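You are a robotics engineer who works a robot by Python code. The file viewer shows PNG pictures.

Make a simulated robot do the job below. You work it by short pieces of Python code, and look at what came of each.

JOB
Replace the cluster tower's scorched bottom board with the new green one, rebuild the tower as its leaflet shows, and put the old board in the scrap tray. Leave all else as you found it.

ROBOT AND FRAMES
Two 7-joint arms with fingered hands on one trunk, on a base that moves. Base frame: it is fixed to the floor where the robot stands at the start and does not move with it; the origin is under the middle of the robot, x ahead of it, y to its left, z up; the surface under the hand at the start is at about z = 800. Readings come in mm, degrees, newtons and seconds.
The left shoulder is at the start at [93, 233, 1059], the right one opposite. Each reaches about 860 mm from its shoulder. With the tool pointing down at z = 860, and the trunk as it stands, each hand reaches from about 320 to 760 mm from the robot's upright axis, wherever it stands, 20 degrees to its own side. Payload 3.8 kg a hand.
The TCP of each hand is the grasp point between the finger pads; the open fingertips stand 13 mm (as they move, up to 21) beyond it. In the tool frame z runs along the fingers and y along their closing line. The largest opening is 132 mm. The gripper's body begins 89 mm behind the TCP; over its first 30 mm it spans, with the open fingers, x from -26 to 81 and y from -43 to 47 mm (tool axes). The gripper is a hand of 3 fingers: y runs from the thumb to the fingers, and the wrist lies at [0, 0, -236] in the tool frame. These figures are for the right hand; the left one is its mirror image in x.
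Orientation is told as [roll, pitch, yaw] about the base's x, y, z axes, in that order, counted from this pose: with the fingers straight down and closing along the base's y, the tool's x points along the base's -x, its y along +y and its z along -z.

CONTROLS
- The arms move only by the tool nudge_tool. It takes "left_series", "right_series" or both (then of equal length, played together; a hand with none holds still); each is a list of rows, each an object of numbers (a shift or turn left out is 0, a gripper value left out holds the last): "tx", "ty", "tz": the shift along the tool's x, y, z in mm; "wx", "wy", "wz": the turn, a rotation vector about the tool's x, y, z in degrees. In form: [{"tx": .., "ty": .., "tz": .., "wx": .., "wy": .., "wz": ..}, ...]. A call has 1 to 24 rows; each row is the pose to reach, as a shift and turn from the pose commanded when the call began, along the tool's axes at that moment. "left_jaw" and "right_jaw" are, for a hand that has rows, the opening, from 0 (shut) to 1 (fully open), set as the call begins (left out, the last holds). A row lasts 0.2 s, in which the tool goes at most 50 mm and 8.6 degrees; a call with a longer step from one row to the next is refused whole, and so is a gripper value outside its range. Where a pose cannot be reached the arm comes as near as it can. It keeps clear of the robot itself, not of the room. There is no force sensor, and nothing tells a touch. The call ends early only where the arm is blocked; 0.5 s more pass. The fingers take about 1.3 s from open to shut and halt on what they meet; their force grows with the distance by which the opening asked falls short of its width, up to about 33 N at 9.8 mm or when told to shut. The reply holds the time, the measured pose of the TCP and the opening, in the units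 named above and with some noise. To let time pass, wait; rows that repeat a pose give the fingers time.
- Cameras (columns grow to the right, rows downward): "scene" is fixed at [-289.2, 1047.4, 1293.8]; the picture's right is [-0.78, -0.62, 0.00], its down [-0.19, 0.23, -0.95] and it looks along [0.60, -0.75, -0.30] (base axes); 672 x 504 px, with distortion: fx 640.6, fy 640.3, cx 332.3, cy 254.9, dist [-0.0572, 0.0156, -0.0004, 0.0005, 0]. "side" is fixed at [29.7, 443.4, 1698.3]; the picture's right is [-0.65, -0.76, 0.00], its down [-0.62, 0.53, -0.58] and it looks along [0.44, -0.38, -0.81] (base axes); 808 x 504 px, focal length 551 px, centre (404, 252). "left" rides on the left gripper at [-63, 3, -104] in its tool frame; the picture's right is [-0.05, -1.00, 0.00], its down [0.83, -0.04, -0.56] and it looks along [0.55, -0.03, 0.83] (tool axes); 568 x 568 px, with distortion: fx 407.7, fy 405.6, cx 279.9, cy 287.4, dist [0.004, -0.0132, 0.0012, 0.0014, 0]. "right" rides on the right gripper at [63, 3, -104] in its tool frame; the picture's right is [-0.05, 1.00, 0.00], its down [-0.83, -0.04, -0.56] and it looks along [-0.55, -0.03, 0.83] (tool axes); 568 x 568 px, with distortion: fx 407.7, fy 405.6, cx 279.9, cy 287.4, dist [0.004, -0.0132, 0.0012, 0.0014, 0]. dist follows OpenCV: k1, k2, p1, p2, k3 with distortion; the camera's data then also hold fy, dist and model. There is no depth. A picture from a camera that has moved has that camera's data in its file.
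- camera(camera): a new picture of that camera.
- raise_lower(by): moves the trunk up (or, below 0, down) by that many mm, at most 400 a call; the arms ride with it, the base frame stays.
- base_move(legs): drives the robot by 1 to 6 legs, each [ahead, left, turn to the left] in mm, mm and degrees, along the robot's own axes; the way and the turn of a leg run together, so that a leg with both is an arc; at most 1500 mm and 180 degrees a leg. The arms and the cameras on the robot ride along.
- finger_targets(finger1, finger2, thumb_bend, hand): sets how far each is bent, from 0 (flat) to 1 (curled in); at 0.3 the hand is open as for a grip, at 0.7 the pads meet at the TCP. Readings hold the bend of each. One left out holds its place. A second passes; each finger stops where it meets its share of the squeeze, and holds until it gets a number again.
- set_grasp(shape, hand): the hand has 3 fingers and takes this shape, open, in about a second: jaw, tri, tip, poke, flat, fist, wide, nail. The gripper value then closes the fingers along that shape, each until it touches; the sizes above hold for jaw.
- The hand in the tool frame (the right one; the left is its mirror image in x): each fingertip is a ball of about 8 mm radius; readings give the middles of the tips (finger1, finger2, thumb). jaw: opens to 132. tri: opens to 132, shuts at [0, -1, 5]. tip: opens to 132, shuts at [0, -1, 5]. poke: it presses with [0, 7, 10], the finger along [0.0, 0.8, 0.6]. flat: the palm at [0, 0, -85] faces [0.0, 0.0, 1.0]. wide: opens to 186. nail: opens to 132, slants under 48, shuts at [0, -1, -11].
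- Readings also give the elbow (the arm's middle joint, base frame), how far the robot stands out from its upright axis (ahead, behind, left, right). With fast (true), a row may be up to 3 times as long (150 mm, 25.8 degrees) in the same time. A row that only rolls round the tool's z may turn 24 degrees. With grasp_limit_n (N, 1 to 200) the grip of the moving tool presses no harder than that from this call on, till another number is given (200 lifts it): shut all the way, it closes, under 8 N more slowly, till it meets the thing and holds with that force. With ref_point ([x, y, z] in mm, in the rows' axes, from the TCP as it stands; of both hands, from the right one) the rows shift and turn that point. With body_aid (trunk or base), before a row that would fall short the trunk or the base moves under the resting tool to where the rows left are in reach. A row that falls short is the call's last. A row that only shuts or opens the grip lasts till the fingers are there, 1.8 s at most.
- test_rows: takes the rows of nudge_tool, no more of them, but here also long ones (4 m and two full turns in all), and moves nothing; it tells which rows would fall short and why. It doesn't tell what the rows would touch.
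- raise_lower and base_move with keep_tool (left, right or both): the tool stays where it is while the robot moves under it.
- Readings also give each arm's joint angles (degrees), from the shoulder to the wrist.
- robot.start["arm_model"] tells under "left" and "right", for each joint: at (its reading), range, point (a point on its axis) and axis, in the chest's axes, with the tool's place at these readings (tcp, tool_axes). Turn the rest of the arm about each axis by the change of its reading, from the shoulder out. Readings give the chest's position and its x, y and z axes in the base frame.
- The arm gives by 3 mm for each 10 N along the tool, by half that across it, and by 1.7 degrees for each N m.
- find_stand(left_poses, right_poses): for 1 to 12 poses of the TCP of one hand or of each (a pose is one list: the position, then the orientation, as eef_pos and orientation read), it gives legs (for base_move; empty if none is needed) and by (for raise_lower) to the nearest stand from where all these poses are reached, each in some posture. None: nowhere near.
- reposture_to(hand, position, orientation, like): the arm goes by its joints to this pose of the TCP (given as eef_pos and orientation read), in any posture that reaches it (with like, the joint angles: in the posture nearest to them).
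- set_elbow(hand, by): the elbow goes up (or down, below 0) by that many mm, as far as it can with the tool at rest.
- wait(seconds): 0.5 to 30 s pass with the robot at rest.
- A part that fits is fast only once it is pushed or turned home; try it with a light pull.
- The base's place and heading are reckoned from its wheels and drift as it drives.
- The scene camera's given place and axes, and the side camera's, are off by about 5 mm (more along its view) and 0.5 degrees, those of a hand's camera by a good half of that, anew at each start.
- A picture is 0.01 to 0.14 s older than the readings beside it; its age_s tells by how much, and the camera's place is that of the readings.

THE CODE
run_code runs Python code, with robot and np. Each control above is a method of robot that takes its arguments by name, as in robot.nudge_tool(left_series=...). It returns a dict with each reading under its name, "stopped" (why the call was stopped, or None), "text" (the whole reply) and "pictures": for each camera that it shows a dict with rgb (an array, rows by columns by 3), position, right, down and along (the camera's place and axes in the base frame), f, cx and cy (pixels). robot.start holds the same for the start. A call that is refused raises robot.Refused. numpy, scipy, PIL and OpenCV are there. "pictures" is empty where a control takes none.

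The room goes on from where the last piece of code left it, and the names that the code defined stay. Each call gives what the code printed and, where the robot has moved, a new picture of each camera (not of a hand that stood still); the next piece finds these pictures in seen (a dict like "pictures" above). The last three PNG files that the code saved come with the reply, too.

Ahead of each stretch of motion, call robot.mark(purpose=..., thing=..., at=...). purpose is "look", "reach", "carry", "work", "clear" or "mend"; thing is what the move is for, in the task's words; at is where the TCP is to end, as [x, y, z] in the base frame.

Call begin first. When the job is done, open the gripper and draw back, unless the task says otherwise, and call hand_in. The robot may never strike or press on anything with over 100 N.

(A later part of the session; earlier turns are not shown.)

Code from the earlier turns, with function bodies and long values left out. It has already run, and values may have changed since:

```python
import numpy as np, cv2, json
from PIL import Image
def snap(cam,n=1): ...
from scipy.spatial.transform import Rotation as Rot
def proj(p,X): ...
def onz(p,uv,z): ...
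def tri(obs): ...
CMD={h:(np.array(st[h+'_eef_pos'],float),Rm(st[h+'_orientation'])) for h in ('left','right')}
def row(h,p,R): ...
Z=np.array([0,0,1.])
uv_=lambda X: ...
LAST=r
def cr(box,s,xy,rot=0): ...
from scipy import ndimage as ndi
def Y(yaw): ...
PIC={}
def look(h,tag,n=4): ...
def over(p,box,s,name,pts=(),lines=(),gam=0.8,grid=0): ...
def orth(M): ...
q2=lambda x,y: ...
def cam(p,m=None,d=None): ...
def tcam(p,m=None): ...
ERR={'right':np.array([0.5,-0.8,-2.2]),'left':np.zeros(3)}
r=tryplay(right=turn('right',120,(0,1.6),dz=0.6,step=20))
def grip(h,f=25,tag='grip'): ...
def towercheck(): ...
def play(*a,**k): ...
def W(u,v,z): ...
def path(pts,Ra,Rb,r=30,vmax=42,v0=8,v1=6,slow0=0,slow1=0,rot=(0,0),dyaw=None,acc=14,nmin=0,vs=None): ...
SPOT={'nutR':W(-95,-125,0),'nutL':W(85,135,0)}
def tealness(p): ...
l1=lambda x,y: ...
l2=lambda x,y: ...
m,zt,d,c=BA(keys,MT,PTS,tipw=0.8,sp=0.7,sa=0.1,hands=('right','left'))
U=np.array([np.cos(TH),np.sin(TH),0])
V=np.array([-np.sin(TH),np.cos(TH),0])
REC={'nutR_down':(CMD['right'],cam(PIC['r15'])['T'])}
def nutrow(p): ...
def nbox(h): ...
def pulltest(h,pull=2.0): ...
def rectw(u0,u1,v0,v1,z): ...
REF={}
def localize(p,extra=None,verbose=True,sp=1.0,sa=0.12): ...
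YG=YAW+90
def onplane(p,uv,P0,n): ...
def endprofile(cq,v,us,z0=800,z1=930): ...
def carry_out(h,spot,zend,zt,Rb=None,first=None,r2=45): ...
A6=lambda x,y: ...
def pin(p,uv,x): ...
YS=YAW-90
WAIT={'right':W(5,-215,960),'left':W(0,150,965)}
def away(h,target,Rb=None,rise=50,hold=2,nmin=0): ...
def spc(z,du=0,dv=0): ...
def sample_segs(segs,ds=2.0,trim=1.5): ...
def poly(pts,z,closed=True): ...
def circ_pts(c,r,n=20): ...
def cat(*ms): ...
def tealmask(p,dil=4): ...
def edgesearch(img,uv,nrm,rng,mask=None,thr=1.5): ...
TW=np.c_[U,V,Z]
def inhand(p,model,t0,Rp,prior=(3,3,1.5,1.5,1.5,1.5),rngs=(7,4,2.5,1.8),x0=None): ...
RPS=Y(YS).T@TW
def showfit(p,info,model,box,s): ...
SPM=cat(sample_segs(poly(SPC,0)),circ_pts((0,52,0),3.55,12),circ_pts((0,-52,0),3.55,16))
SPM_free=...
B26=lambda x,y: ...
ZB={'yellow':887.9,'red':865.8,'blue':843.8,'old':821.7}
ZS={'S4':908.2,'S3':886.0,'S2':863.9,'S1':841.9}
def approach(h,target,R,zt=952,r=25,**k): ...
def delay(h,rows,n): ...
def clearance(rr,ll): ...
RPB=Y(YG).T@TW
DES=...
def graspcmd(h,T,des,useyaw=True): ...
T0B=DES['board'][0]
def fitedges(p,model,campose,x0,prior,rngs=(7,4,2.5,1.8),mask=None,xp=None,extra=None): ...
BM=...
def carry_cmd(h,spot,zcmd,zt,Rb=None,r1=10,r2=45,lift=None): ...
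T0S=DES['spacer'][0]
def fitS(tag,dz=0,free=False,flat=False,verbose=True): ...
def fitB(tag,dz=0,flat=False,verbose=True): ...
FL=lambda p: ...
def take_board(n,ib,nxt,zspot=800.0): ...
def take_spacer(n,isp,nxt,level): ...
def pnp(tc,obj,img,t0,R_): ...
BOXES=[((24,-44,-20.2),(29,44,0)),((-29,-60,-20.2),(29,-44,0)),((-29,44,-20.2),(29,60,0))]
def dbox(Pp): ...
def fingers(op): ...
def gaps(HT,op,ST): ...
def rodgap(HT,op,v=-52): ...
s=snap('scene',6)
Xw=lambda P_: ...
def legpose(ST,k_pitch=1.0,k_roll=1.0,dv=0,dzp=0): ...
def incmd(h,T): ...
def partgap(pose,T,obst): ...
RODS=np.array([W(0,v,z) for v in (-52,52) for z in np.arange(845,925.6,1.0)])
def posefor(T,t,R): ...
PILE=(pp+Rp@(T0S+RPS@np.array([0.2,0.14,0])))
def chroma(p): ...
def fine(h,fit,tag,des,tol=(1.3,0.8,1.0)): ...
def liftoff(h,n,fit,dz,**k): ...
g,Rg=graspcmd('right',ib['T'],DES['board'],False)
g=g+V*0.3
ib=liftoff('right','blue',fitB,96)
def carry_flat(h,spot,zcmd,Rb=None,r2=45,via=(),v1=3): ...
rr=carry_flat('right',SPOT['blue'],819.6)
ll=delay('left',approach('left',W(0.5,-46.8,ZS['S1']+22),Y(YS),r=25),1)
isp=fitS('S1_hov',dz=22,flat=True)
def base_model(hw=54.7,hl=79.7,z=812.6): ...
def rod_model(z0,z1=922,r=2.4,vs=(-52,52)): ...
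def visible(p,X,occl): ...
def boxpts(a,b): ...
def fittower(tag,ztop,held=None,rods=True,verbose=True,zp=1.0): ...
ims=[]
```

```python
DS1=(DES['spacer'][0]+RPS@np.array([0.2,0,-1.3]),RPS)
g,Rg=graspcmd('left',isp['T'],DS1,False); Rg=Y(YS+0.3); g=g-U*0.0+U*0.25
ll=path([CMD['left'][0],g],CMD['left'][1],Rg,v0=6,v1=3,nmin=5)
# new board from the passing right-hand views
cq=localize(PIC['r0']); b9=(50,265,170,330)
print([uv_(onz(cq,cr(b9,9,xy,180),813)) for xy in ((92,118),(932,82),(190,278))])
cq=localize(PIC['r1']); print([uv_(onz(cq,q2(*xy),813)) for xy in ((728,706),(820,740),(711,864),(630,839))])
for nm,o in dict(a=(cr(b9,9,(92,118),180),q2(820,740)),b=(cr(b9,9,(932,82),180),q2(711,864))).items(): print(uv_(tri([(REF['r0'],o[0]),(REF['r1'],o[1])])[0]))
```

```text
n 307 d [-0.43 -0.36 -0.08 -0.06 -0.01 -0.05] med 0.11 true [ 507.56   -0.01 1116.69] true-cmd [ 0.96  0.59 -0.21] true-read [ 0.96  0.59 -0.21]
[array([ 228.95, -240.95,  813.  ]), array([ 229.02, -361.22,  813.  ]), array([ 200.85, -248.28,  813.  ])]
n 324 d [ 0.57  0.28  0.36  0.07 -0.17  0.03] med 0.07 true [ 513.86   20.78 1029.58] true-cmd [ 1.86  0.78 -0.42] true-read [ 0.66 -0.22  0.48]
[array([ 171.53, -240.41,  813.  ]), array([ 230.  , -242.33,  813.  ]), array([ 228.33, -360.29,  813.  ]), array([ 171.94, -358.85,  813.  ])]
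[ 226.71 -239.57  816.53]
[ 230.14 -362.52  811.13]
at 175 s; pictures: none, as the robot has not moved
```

```python
NEWH=W(204.3,-300.7,813+17+20)
p0,Ra=CMD['right']; rr=[(p0,Ra),(p0+Z*0.7,Ra)]+path([p0+Z*0.7,p0+Z*58,np.r_[NEWH[:2],p0[2]+58],NEWH],Ra,Y(YG-0.3),r=(30,25),v0=8,v1=7,rot=(20,0))
print(robot.test_rows(right_series=[row('right',*x) for x in rr]+[row('right',NEWH-Z*22,Y(YG))])['text'][:80])
robot.mark(purpose='reach',thing='spacer',at=FL(g))
play(right=rr,left=ll,rj=0.21); look('right','new_hov',4); inew=fitB('new_hov',dz=20,flat=True)
look('left','S1_pre',3); i0=fitS('S1_pre',dz=1.3,flat=True)
assert abs(i0['x'][1])<1.6 and abs(i0['x'][2])<1.5
grip('left',22); REC['S1']={'tower':CMD['left']}; look('left','S1_grip',2); fitS('S1_grip',dz=1.3)
robot.mark(purpose='carry',thing='spacer',at=FL(SPOT['pile']+Z*882))
p0,Ra=CMD['left']; play(left=path([p0,p0+Z*50],Ra,Ra,v0=4,v1=10,vmax=13,acc=5)); look('left','S1_mid',2); i1=fitS('S1_mid',dz=1.3,free=True)
assert np.abs(i1['x'][3:]).max()<2.2 and i1['inl']>180
p0,Ra=CMD['left']; play(left=path([p0,p0+Z*66],Ra,Ra,v0=8,v1=8,vmax=14,acc=5)); look('left','S1_up',4); i1=fitS('S1_up',dz=1.3,free=True); REC['S1']['hover']=CMD['left']
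Image.fromarray(np.hstack([showfit(PIC['S1_up'],i1,SPM_free,(130,40,430,520),2),showfit(PIC['new_hov'],inew,BM,(130,0,450,480),2)])).save('a.png')
```

```text
every row is in reach
right fingertips at the last pose, as now bent (base frame
 right t 177.3 pos [ 803.6 -116.1  850. ] ori [0.2, -0.1, 113.7] err [2.32 1.08 0.  ] [0.01 0.22 0.31] w 26.0 tips [[11.9, 22.4, 7.2], [-11.9, 22.2, 6.1], [0.2, -22.2, 3.8]] q [112.1, 66.3, -80.3, 60.4, 98.6, -88.3, -160.8]
 left t 177.3 pos [512.9  34.9 844.8] ori [0.1, -0.1, -65.9] err [0.   0.01 1.83] [-0.05 -0.13  0.11] w 69.2 tips [[-11.6, 43.9, 5.3], [12.1, 42.9, 4.8], [-0.1, -43.7, 3.9]] q [124.1, 26.5, -80.0, 90.4, -83.4, 85.7, -89.2]
new_hov [-1.58  0.47 -0.29  0.1  -0.08  0.11] 80 68 0.15
S1_pre [-0.04 -0.39  0.49  0.23  0.12  0.61] 233 222 0.23
grip left t 178.7 pos [512.9  35.1 844.6] ori [0.0, -0.1, -65.8] err [0.   0.21 1.63] [-0.09 -0.04  0.21] w 53.0 tips [[-12.5, 35.0, 4.8], [12.1, 34.7, 5.1], [-0.5, -34.5, 3.4]] q [124.1, 26.6, -80.0, 90.4, -83.4, 85.7, -89.2]
S1_grip [ 0.24 -0.53  0.95  0.17  0.68  0.56] 216 205 0.2
 left t 180.1 pos [511.4  34.1 895.3] ori [0.0, -0.2, -65.9] err [-1.5  -0.79  2.33] [-0.18 -0.08  0.11] w 52.7 tips [[-12.5, 35.0, 4.8], [12.1, 34.7, 5.1], [-0.5, -34.5, 3.4]] q [128.2, 27.6, -76.4, 89.2, -79.3, 90.0, -89.9]
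S1_mid [ 0.13 -0.58  0.15 -1.05  0.67  0.54] 260 252 0.24
 left t 181.7 pos [513.5  35.5 960.4] ori [0.0, -0.2, -65.8] err [0.6  0.61 1.43] [-0.18 -0.08  0.21] w 52.6 tips [[-12.5, 35.0, 4.8], [12.1, 34.7, 5.1], [-0.5, -34.5, 3.4]] q [133.4, 28.2, -72.3, 85.1, -74.5, 96.0, -91.9]
S1_up [ 0.1  -0.51  0.07 -0.96  0.67  0.59] 260 237 0.27
at 182 s; pictures: scene, right, left, side, a.png
```

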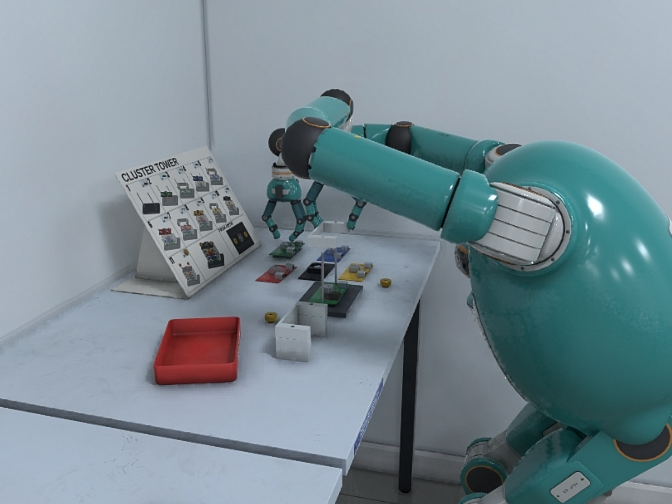

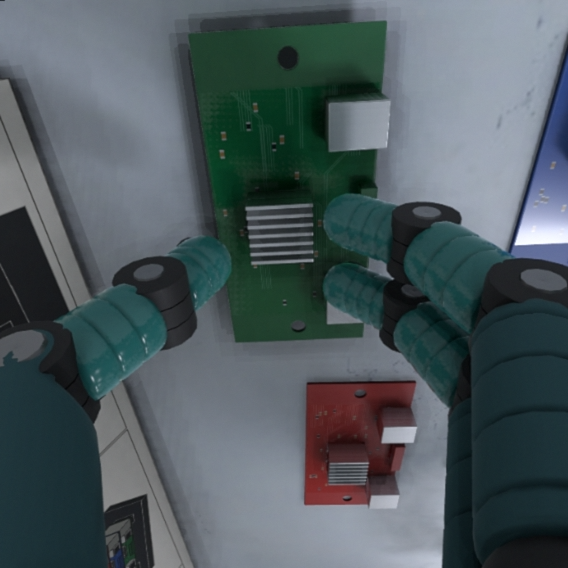

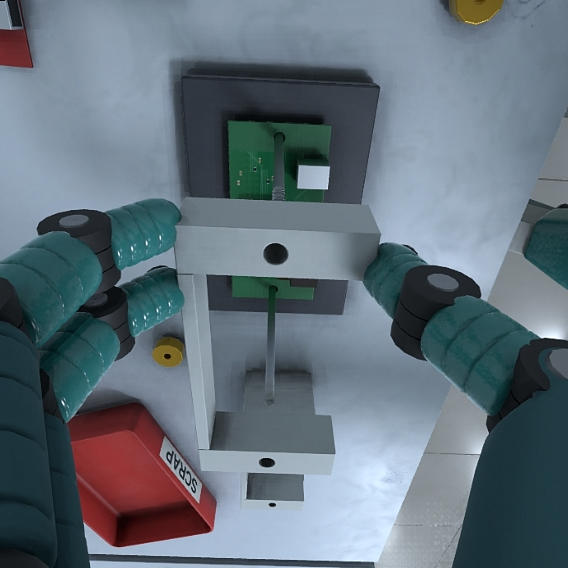

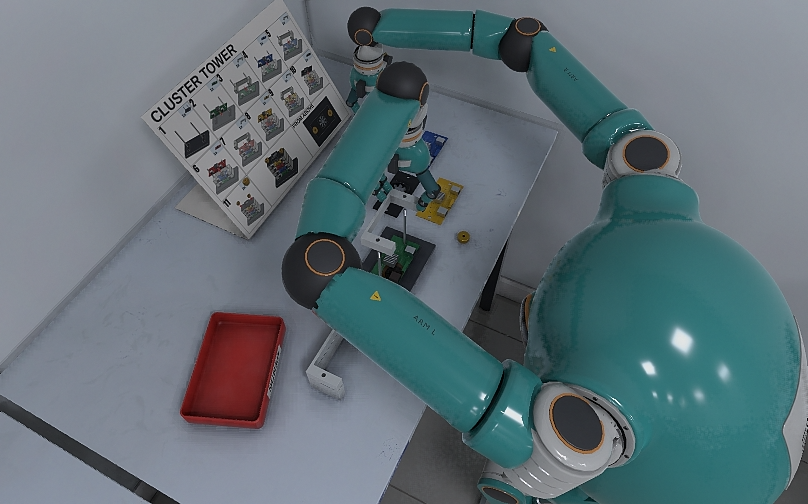

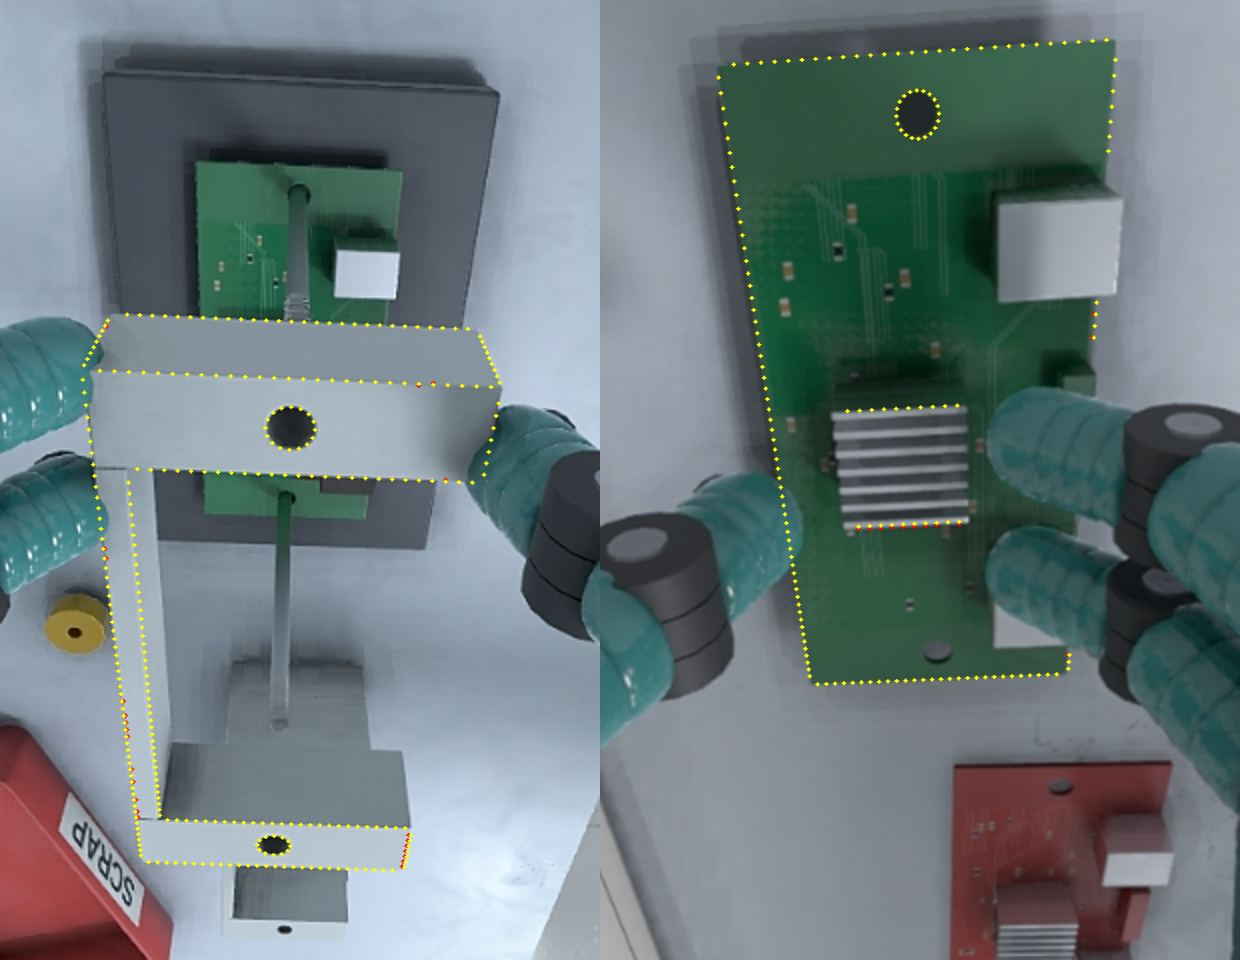

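```python
def tealmask(p,dil=4):
    T=tealness(p); a=cv2.GaussianBlur(p['rgb'].astype(np.float32),(0,0),1)
    m=(T>0.33)&(a[...,1]>0.88*a[...,2])&(a[...,2]>0.84*a[...,1]); m=ndi.binary_opening(m,iterations=3); return ndi.binary_dilation(m,iterations=dil)
inew=fitB('new_hov',dz=20,flat=True)
TH_=i1['T']; tgt,Rt=posefor(TH_,np.r_[PILE[:2],879.3],TW@Rot.from_euler('x',-0.5,degrees=True).as_matrix())
ll=carry_flat('left',tgt,tgt[2],Rb=Rt,r2=30)
print([round(partgap(x,TH_,RODS)-2.5) for x in ll])
g,Rg=graspcmd('right',inew['T'],DES['board'],False); g=g+V*0.2+Z*0.3
rr=path([CMD['right'][0],g],CMD['right'][1],Rg,v0=6,v1=3,nmin=5)
robot.mark(purpose='carry',thing='spacer',at=FL(tgt))
play(right=rr,left=ll); look('left','S1_down',2); fitS('S1_down',dz=1.3); REC['S1']['table']=CMD['left']
robot.mark(purpose='reach',thing='new green board',at=FL(g))
i0=fine('right',fitB,'new_pre',DES['board'],tol=(1.3,0.8,1.2))
Image.fromarray(showfit(PIC['new_pre'],i0,BM,(130,0,450,400),2)).save('a.png')
```

```text
new_hov [-1.58  0.46 -0.34  0.17 -0.19  0.16] 157 146 0.14
[11, 23, 15, 17, 55, 93, 101, 101, 101, 101]
 right t 184.0 pos [ 798.4 -117.   830.1] ori [0.1, 0.1, 113.6] err [-1.17  0.19  0.14] [-0.13  0.05  0.21] w 26.0 tips [[11.9, 22.4, 7.2], [-11.9, 22.2, 6.1], [0.2, -22.2, 3.8]] q [110.6, 66.7, -80.9, 62.1, 98.5, -85.9, -159.9]
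 left t 184.0 pos [414.9 226.  881.2] ori [0.7, 0.4, -66.9] err [-1.01 -1.31  1.05] [-0.05 -0.05 -0.  ] w 52.6 tips [[-11.9, 33.8, 4.7], [12.1, 34.7, 5.1], [-0.5, -34.5, 3.4]] q [117.8, 64.8, -73.4, 121.0, -80.0, 89.5, -97.7]
S1_down [ 0.19 -0.26  0.45 -0.07  0.75  0.46] 233 225 0.26
new_pre [-1.55  0.41  0.31  0.14 -0.01  0.71] 156 142 0.15
new_pre [ 0.28 -0.15  0.48  0.16  0.01  0.68] 154 143 0.17
at 185 s; pictures: scene, right, left, side, a.png
```

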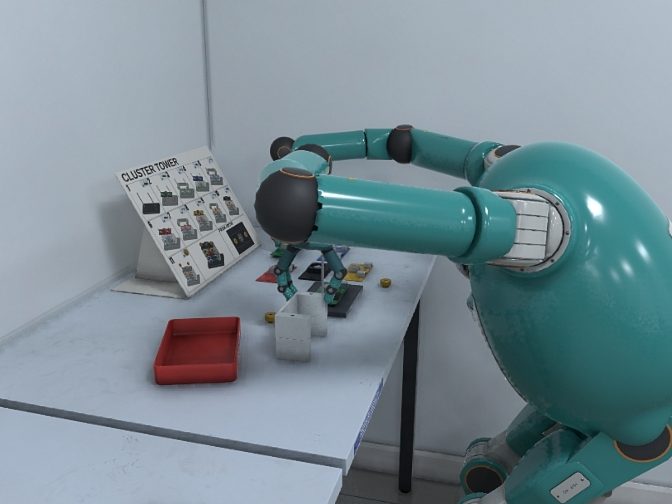

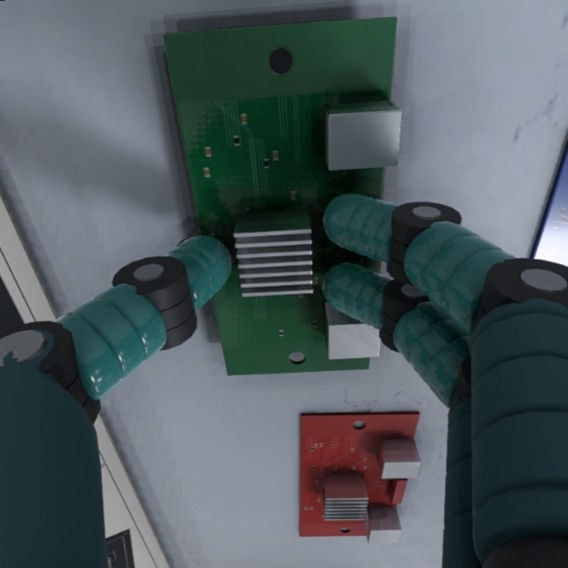

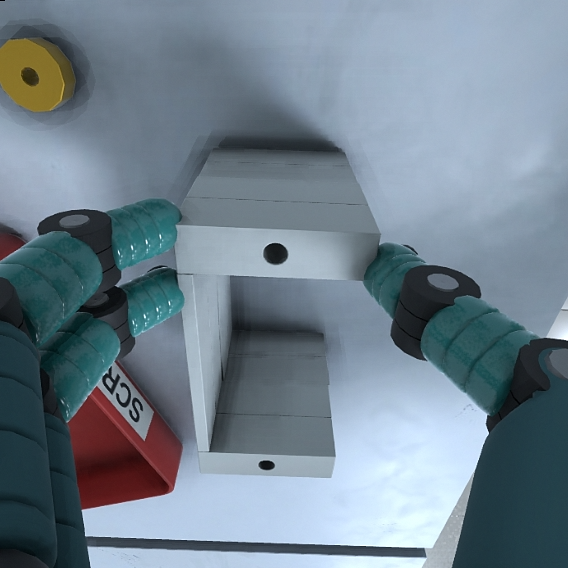

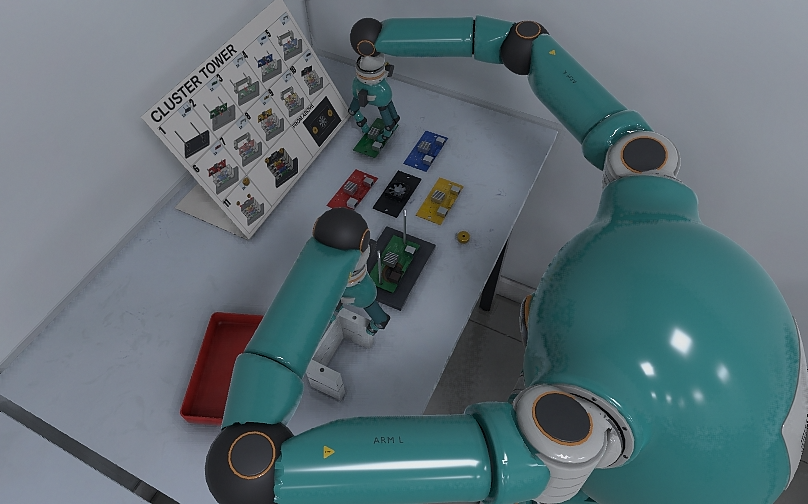

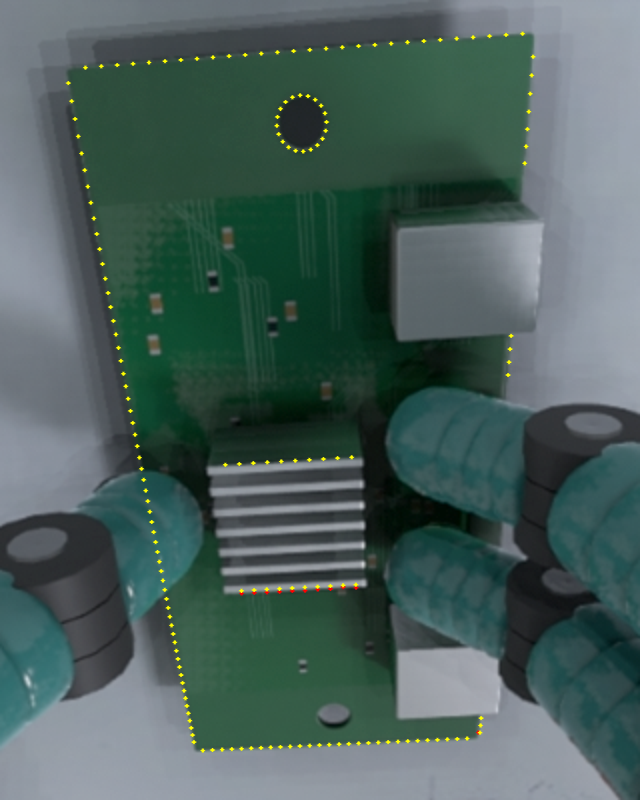

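```python
T0L=RPS@np.array([-6.0,0,-16.8]); DESL=(T0L,RPS)
BML=cat(sample_segs([((-29,-60,0),(29,-60,0)),((29,-60,0),(29,60,0)),((29,60,0),(-29,60,0)),((-29,-44,0),(-29,-60,0)),((-29,-24,0),(-29,-14,0))]),sample_segs([((-6,-11,14),(16,-11,14))]))
def fitL(tag,dz=0,flat=False):
    x,i_=inhand(chroma(PIC[tag]),BML,T0L+RPS@np.array([0,0,-dz]),RPS,prior=(3,3,2,0.3,0.3,1.5) if flat else (3,3,1.5,1.5,1.5,1.5))
    print(tag,x,i_['n'],i_['inl'],i_['med']); i_['x']=x; return i_
pl,Rl=CMD['left']
ll=[(pl,Rl),(pl+Z*0.7,Rl)]+path([pl+Z*0.7,np.r_[pl[:2],952],W(5,60,952)],Rl,Y(YS+0.6),r=35,v0=10,v1=25,rot=(20,0))
robot.mark(purpose='reach',thing='scorched board',at=FL(W(7,0,858)))
play(right=[CMD['right']],left=ll,lj=0.53,rj=0.0,grasp_limit_n=15); look('right','new_grip',2); fitB('new_grip')
REC['new']={'table':CMD['right']}
pr,Rr=CMD['right']; WAITB=W(5,-195,958)
rr=path([pr,pr+Z*85,WAITB],Rr,Y(YG+0.6),r=55,v0=4,v1=8,slow0=8,rot=(20,0),vmax=36)
ll=path([CMD['left'][0],W(7.5,0,952),W(7.5,0,ZB['old']+17+19)],CMD['left'][1],Y(YS+0.6),r=18,v0=20,v1=6,vmax=28)
print(np.array([uv_(x[0]) for x in ll]).round(0).tolist())
play(right=rr,left=ll,lj=0.21); look('right','new_up',4); look('left','old_hov',4)
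inew=fitB('new_up'); io=fitL('old_hov',dz=19,flat=True)
Image.fromarray(np.hstack([showfit(PIC['new_up'],inew,BM,(130,0,450,400),2),showfit(PIC['old_hov'],io,BML,(130,0,450,400),2)])).save('a.png')
```

```text
right t 187.5 pos [ 798.5 -118.6  829.2] ori [0.1, 0.1, 113.6] err [ 0.51 -1.17 -1.07] [-0.13  0.05  0.21] w 16.8 tips [[11.8, 16.3, 5.1], [-12.1, 17.1, 6.5], [0.2, -16.9, 4.2]] q [110.1, 66.9, -80.9, 62.7, 98.4, -85.6, -159.6]
 left t 187.5 pos [473.6 130.8 951.2] ori [0.2, 0.1, -65.8] err [-0.25 -2.25 -0.8 ] [ 0.17 -0.14 -0.09] w 68.4 tips [[-11.7, 43.1, 5.0], [12.1, 41.7, 4.9], [0.1, -44.1, 3.6]] q [128.1, 45.5, -71.1, 102.1, -74.1, 96.0, -92.9]
new_grip [-0.2   0.04  1.13 -0.11 -1.4  -0.22] 151 139 0.17
[[6.0, 34.0, 952.0], [7.0, 7.0, 949.0], [8.0, -0.0, 924.0], [8.0, -0.0, 896.0], [8.0, -0.0, 871.0], [8.0, -0.0, 858.0]]
 right t 190.2 pos [ 577.5 -100.5  959.1] ori [-0.2, 0.3, 114.1] err [ 1.19 -0.04  1.1 ] [-0.19 -0.31 -0.19] w 16.7 tips [[11.8, 16.3, 5.1], [-11.4, 16.2, 5.1], [0.2, -16.9, 4.2]] q [123.2, 86.4, -72.9, 116.7, 110.1, -96.0, -120.7]
 left t 190.2 pos [499.6  79.  859.5] ori [0.2, 0.0, -65.8] err [-0.65 -0.11  1.8 ] [ 0.08 -0.18 -0.09] w 27.9 tips [[-11.9, 21.3, 5.2], [11.9, 21.6, 4.8], [-0.4, -23.1, 3.5]] q [124.2, 34.8, -79.4, 97.4, -81.9, 86.4, -90.1]
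new_up [-0.16  0.23  1.3  -0.   -1.64 -0.37] 146 126 0.25
old_hov [-0.54  0.45 -0.42 -0.    0.18  0.46] 104 104 0.14
at 190 s; pictures: scene, right, left, side, a.png
```

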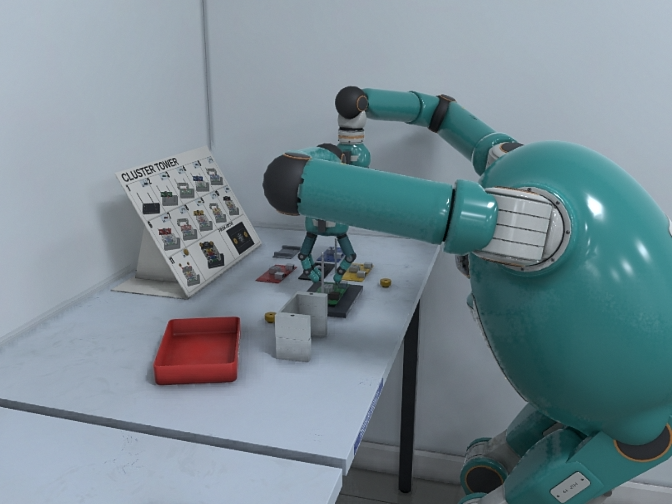

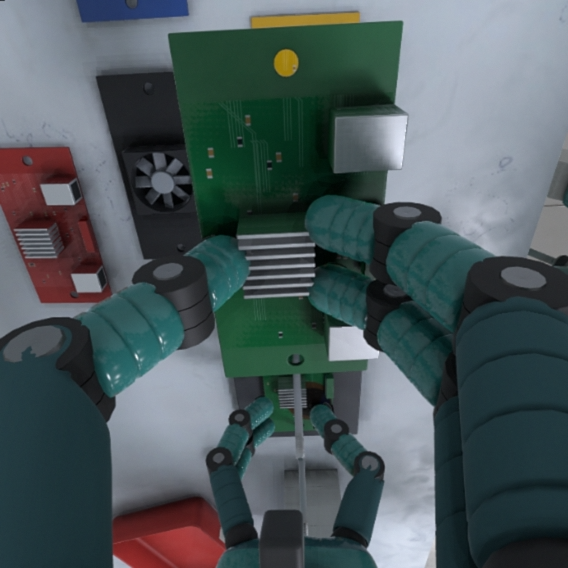

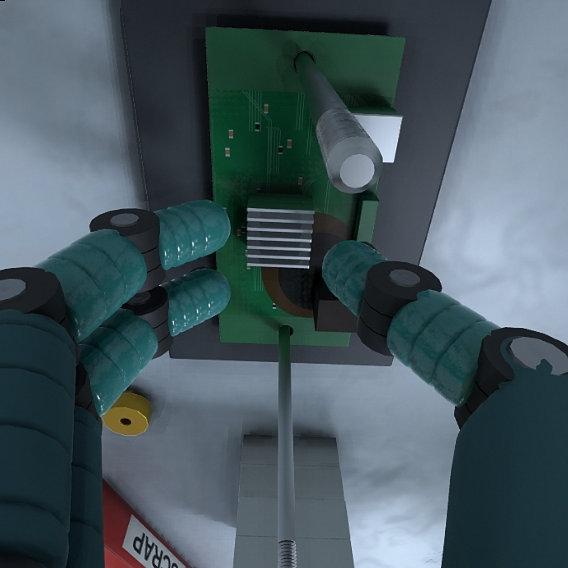

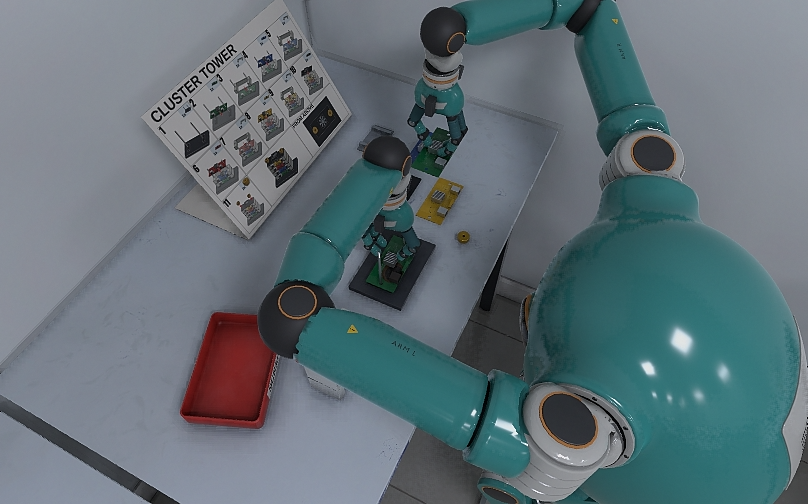

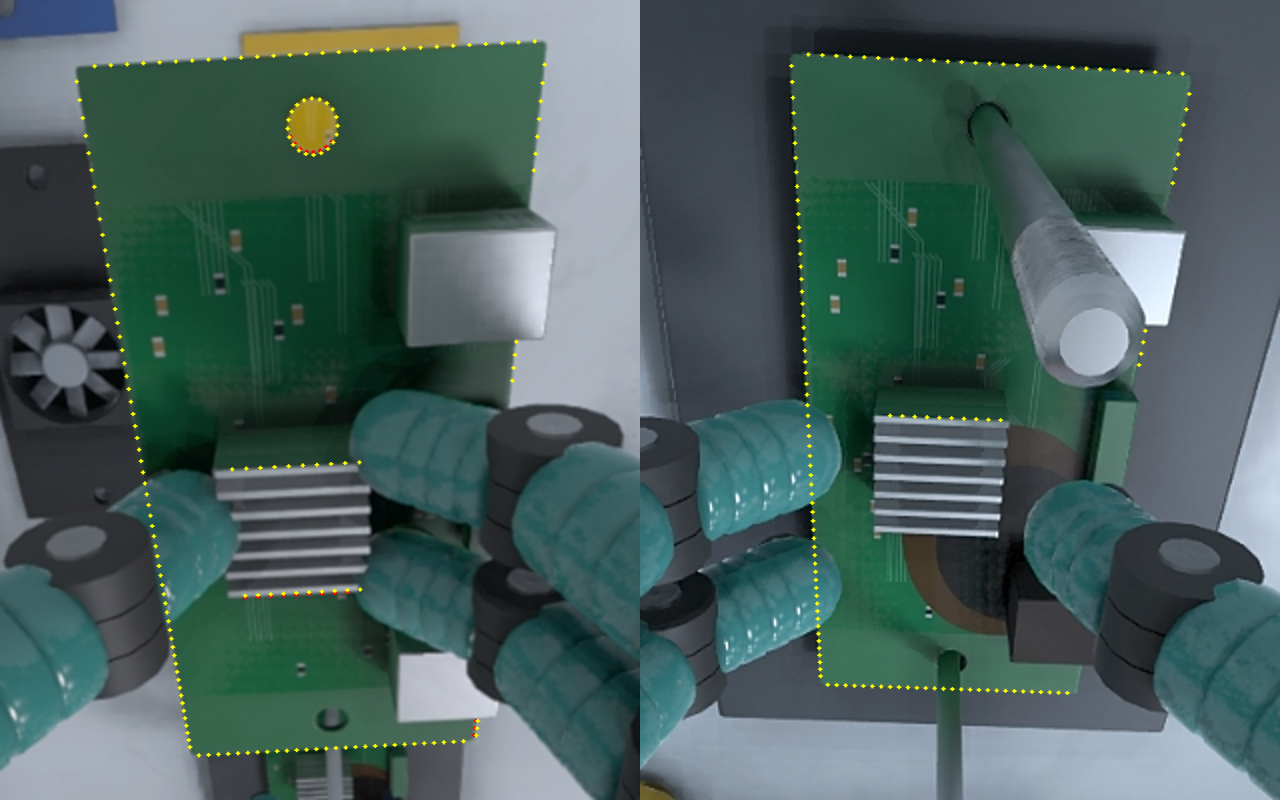

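```python
g,Rg=graspcmd('left',io['T'],DESL,False)
robot.mark(purpose='reach',thing='scorched board',at=FL(g))
play(left=path([CMD['left'][0],g],CMD['left'][1],Rg,v0=6,v1=3,nmin=4))
i0=fine('left',fitL,'old_pre',DESL,tol=(1.4,1.0,1.3))
grip('left',15); look('left','old_grip',2); fitL('old_grip'); REC['old']={'tower':CMD['left']}
robot.mark(purpose='carry',thing='scorched board',at=FL(W(145,303,822)))
io=liftoff('left','old',fitL,120)
Image.fromarray(showfit(PIC['old_up'],io,BML,(130,0,450,400),2)).save('a.png')
cq=localize(PIC['old_up']); over(PIC['old_up'],(0,340,300,568),4,'b.png')
```

```text
left t 191.5 pos [499.9  78.4 839.4] ori [0.2, 0.0, -65.8] err [ 0.33 -0.9   1.12] [ 0.08 -0.18 -0.09] w 27.9 tips [[-11.9, 21.3, 5.2], [11.9, 21.6, 4.8], [-0.4, -23.1, 3.5]] q [122.5, 34.2, -80.5, 97.5, -83.8, 85.0, -89.8]
old_pre [-0.58  1.02  0.15 -0.04  0.09  0.43] 104 104 0.15
old_pre [-0.39 -0.19  0.01 -0.03  0.09  0.46] 104 104 0.14
grip left t 193.1 pos [498.9  79.3 840.4] ori [0.2, 0.0, -65.8] err [ 0.28 -0.69  1.98] [ 0.08 -0.18 -0.09] w 18.5 tips [[-12.4, 17.1, 4.8], [11.9, 17.3, 4.8], [-0.4, -17.1, 4.3]] q [122.5, 34.3, -80.5, 97.8, -83.8, 85.0, -89.7]
old_grip [ 0.5  -0.25  0.7  -0.14  1.01  0.54] 99 99 0.12
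 left t 195.5 pos [498.1  77.7 960.5] ori [0.3, 0.0, -65.9] err [-0.52 -2.29  2.08] [ 0.12 -0.27 -0.19] w 18.3 tips [[-12.4, 17.1, 4.8], [12.1, 15.3, 4.9], [-0.4, -17.1, 4.3]] q [132.1, 36.1, -72.5, 92.9, -73.6, 95.7, -92.1]
old_up [ 0.46 -0.11  0.53  0.34  1.04  0.69] 106 106 0.11
n 25 d [ 2.44 -0.4  -0.68  0.26  0.04 -0.03] med 0.28 true [498.54  78.47 959.63] true-cmd [-0.08 -1.52  1.21] true-read [ 0.44  0.77 -0.87]
at 196 s; pictures: scene, left, side, a.png, b.png
```

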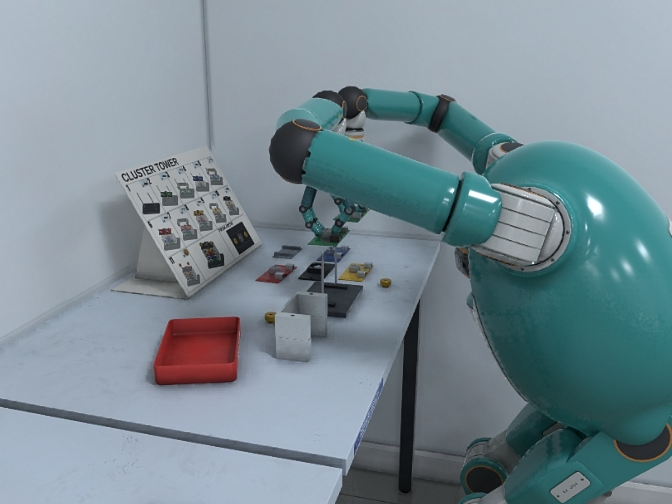

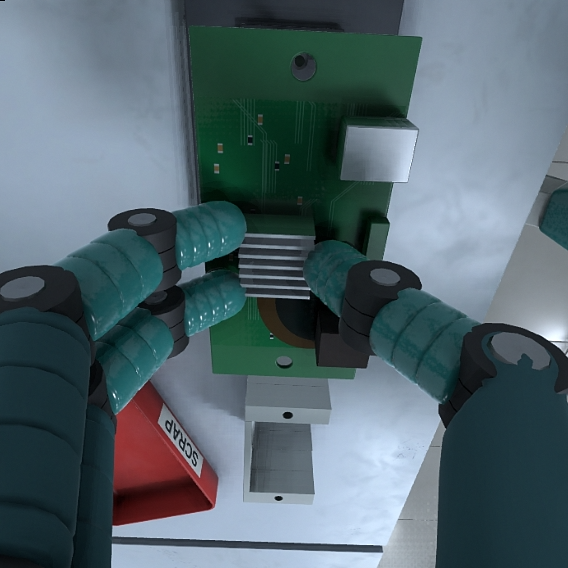

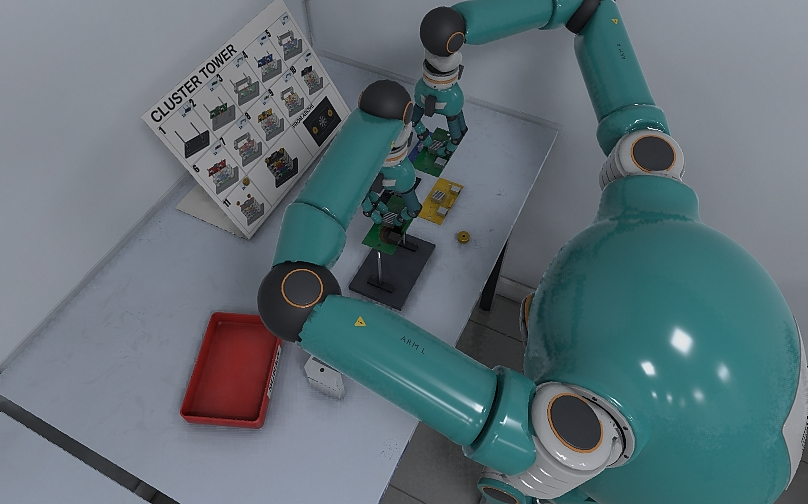

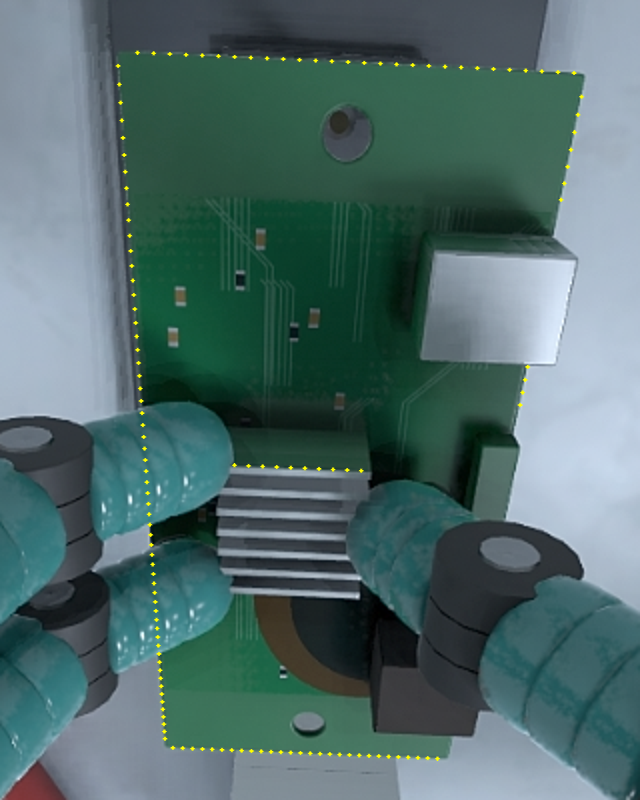

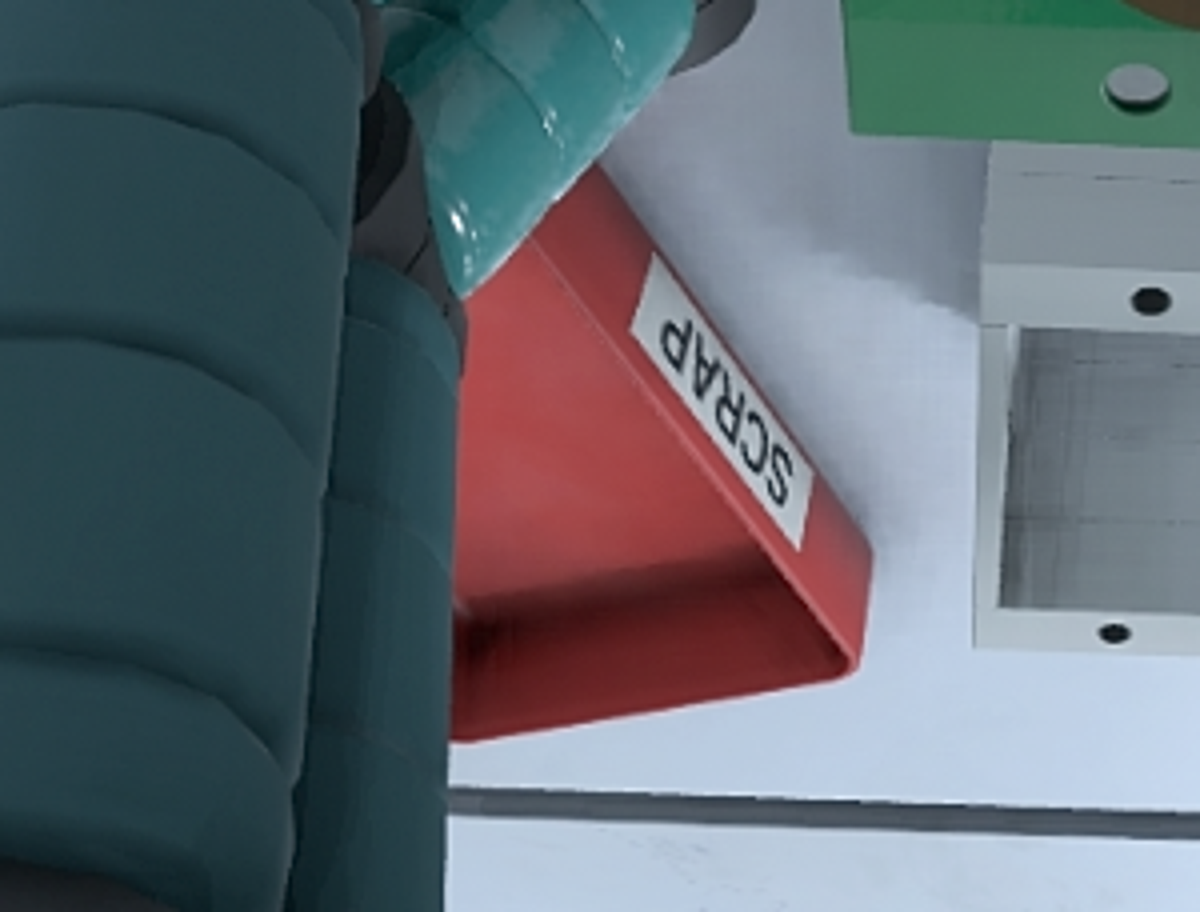

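```python
import inspect
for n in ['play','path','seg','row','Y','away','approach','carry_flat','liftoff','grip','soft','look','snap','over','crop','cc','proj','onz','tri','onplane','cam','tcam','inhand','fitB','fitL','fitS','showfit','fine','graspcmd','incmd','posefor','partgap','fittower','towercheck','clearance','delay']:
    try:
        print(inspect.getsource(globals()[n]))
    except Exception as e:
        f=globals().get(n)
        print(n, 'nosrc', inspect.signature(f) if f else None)
print(CMD)
print(ERR)
print(REC.keys())
```

```text
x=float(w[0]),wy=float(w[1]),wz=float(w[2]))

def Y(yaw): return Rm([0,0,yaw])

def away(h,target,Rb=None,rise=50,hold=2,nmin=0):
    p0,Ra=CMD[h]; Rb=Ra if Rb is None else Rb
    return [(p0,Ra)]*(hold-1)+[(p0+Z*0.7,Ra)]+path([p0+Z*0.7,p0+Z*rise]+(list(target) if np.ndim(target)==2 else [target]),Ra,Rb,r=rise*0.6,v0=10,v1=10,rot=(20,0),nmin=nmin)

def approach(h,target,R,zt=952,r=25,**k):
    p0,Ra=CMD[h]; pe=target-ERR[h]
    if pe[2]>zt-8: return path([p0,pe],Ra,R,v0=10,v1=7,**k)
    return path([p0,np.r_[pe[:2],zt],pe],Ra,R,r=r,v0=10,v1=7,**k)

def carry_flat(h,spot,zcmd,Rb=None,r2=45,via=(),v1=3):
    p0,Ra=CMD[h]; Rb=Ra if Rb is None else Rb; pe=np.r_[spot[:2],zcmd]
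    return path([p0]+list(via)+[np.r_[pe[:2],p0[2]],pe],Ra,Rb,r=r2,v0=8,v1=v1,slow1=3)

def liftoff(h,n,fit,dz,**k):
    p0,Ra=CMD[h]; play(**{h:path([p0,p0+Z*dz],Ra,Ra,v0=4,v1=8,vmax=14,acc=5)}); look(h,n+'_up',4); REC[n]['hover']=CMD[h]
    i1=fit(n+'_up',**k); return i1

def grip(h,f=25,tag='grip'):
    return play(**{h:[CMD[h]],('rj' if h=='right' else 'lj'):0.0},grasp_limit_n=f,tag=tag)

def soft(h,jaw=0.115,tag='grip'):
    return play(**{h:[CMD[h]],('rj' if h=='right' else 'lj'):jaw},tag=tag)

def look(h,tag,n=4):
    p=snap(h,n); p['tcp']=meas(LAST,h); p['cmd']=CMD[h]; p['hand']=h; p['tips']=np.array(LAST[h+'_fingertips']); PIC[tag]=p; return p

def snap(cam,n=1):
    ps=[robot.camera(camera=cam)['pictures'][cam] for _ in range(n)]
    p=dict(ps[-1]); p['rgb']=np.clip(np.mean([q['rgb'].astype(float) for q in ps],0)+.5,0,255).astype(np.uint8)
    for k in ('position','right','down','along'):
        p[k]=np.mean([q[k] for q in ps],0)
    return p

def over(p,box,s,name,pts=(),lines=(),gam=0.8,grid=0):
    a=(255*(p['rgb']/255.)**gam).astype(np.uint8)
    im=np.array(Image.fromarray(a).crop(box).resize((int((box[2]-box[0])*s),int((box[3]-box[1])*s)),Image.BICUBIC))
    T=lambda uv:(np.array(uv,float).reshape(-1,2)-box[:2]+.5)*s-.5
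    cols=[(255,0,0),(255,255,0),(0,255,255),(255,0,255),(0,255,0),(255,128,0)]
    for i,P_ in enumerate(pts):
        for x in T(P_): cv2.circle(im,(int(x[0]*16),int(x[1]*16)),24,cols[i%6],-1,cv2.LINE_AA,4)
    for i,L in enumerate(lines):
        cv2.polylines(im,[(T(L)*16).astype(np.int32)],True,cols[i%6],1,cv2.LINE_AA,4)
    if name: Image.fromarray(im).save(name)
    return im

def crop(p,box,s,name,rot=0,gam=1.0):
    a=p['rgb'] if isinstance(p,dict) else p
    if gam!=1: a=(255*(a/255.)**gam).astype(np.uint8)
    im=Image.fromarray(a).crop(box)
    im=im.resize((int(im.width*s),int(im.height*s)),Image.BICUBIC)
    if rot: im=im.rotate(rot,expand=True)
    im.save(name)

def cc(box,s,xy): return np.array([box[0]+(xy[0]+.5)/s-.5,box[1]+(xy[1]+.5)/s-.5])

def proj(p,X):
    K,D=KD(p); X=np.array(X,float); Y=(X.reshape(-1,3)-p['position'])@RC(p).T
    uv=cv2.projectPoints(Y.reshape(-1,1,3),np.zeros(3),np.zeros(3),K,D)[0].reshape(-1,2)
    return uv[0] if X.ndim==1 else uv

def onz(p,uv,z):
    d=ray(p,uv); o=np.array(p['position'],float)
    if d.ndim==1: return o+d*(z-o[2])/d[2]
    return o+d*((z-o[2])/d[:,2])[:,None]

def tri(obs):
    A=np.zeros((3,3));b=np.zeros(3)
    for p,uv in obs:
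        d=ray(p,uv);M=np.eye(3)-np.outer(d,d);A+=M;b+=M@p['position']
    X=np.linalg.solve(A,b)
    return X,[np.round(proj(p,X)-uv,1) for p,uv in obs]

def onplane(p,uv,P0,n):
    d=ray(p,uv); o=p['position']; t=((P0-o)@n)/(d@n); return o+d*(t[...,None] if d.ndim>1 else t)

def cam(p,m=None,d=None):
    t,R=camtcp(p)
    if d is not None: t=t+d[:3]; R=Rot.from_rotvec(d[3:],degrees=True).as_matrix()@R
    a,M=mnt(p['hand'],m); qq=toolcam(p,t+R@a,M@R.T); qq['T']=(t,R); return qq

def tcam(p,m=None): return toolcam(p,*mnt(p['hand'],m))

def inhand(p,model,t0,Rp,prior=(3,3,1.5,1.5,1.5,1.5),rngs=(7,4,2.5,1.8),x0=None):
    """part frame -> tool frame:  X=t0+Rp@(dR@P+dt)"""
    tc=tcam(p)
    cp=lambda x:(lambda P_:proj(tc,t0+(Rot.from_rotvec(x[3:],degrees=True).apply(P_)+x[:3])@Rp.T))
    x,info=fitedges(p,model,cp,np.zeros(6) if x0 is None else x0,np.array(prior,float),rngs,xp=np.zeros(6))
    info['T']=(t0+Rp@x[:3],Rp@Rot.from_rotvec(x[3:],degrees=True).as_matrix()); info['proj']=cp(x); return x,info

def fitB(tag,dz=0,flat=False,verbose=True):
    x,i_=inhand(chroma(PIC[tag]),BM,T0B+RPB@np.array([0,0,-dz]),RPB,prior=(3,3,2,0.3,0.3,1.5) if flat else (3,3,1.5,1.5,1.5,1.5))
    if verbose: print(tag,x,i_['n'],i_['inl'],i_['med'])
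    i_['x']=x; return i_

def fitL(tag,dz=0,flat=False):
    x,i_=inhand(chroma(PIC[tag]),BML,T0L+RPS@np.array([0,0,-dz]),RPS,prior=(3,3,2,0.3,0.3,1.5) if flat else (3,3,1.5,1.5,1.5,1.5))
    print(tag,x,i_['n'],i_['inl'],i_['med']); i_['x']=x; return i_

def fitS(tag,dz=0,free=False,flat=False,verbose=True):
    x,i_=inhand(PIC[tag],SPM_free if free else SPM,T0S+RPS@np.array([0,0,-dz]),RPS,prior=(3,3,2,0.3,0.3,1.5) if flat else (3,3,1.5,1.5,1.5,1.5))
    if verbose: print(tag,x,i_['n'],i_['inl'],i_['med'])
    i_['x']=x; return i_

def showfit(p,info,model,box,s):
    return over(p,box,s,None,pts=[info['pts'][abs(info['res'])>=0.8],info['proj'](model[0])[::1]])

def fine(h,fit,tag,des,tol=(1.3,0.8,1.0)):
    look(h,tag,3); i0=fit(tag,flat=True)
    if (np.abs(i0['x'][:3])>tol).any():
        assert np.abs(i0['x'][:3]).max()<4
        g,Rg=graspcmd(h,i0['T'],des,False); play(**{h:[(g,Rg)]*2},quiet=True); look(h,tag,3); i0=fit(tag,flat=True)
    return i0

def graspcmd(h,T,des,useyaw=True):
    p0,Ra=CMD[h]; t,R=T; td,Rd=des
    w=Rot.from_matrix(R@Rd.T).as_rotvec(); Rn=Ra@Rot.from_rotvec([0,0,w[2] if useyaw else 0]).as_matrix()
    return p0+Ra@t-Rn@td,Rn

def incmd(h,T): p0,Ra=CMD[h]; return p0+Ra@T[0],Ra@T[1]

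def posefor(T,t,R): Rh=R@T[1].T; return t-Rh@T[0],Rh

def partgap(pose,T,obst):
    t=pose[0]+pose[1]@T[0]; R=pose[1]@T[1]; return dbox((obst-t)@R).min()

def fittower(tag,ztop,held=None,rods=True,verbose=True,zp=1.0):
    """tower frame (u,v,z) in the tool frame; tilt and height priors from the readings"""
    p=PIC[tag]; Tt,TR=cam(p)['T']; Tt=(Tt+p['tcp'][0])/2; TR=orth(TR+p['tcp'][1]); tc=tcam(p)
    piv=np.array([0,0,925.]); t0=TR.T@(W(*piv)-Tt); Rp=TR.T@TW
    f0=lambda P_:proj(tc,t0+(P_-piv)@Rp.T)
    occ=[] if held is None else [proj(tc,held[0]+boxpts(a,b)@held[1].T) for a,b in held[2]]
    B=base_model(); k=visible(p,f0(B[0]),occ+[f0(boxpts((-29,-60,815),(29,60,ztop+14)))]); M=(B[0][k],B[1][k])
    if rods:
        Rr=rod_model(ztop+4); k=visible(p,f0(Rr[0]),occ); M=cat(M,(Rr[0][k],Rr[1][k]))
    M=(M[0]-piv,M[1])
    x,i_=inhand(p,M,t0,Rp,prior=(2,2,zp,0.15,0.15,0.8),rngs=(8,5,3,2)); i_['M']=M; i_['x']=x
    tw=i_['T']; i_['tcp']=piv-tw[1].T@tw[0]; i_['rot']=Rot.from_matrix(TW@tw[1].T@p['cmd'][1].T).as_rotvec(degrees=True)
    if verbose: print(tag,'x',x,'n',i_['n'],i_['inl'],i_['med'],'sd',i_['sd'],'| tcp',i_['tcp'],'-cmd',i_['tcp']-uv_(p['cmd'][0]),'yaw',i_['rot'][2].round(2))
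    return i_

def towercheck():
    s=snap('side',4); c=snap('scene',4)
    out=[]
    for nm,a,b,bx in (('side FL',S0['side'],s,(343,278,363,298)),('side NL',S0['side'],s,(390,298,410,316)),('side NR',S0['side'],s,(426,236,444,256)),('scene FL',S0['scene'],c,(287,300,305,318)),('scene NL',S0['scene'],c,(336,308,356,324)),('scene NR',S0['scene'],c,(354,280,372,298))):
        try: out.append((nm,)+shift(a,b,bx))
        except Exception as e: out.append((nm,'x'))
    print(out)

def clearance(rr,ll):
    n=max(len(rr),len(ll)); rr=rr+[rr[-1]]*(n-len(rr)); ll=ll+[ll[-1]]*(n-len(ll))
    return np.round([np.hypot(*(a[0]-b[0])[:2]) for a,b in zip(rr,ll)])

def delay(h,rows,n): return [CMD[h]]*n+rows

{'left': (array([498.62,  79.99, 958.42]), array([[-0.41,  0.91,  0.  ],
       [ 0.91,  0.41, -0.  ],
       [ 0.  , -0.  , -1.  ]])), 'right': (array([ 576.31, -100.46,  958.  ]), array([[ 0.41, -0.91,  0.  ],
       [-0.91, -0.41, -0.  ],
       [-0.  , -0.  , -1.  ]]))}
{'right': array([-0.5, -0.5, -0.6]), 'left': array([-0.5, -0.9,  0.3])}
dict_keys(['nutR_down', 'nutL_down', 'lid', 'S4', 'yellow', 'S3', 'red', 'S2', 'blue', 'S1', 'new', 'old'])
at 196 s; pictures: none, as the robot has not moved
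```

```python
def yawof(R): return float(np.degrees(np.arctan2(-R[1,0],-R[0,0])))
for n,r_ in REC.items():
    if isinstance(r_,dict):
        for k,v in r_.items():
            if isinstance(v,tuple) and len(v)==2 and np.shape(v[1])==(3,3): print(n,k,uv_(v[0]),round(yawof(v[1]),2))
            else: print(n,k,type(v))
    else: print(n,uv_(r_[0]),round(yawof(r_[1]),2))
print('T0B',T0B,RPB,'T0S',T0S,RPS,'T0L',T0L)
print(DES,DS1)
print(RODS.shape if hasattr(RODS,'shape') else RODS, BOXES)
print(inew['x'],inew['T'])
s=snap('side',3); c=snap('scene',3)
Image.fromarray(s['rgb']).resize((1616,1008),Image.BICUBIC).save('side.png'); Image.fromarray(c['rgb']).resize((1344,1008),Image.BICUBIC).save('scene.png')
l=snap('left',2); r=snap('right',2)
Image.fromarray(np.hstack([l['rgb'],r['rgb']])).save('hands.png')
```

```text
Traceback (most recent call last):
  File "code77", line 7, in <module>
    else: print(n,uv_(r_[0]),round(yawof(r_[1]),2))
                  ~~~^^^^^^^
  File "code6", line 4, in <lambda>
    uv_=lambda X:np.array([(np.array(X)-C0)@U,(np.array(X)-C0)@V,np.array(X)[...,2]]).T
                            ~~~~~~~~^^^
ValueError: setting an array element with a sequence. The requested array has an inhomogeneous shape after 2 dimensions. The detected shape was (2, 3) + inhomogeneous part.
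at 196 s; pictures: none, as the robot has not moved
```

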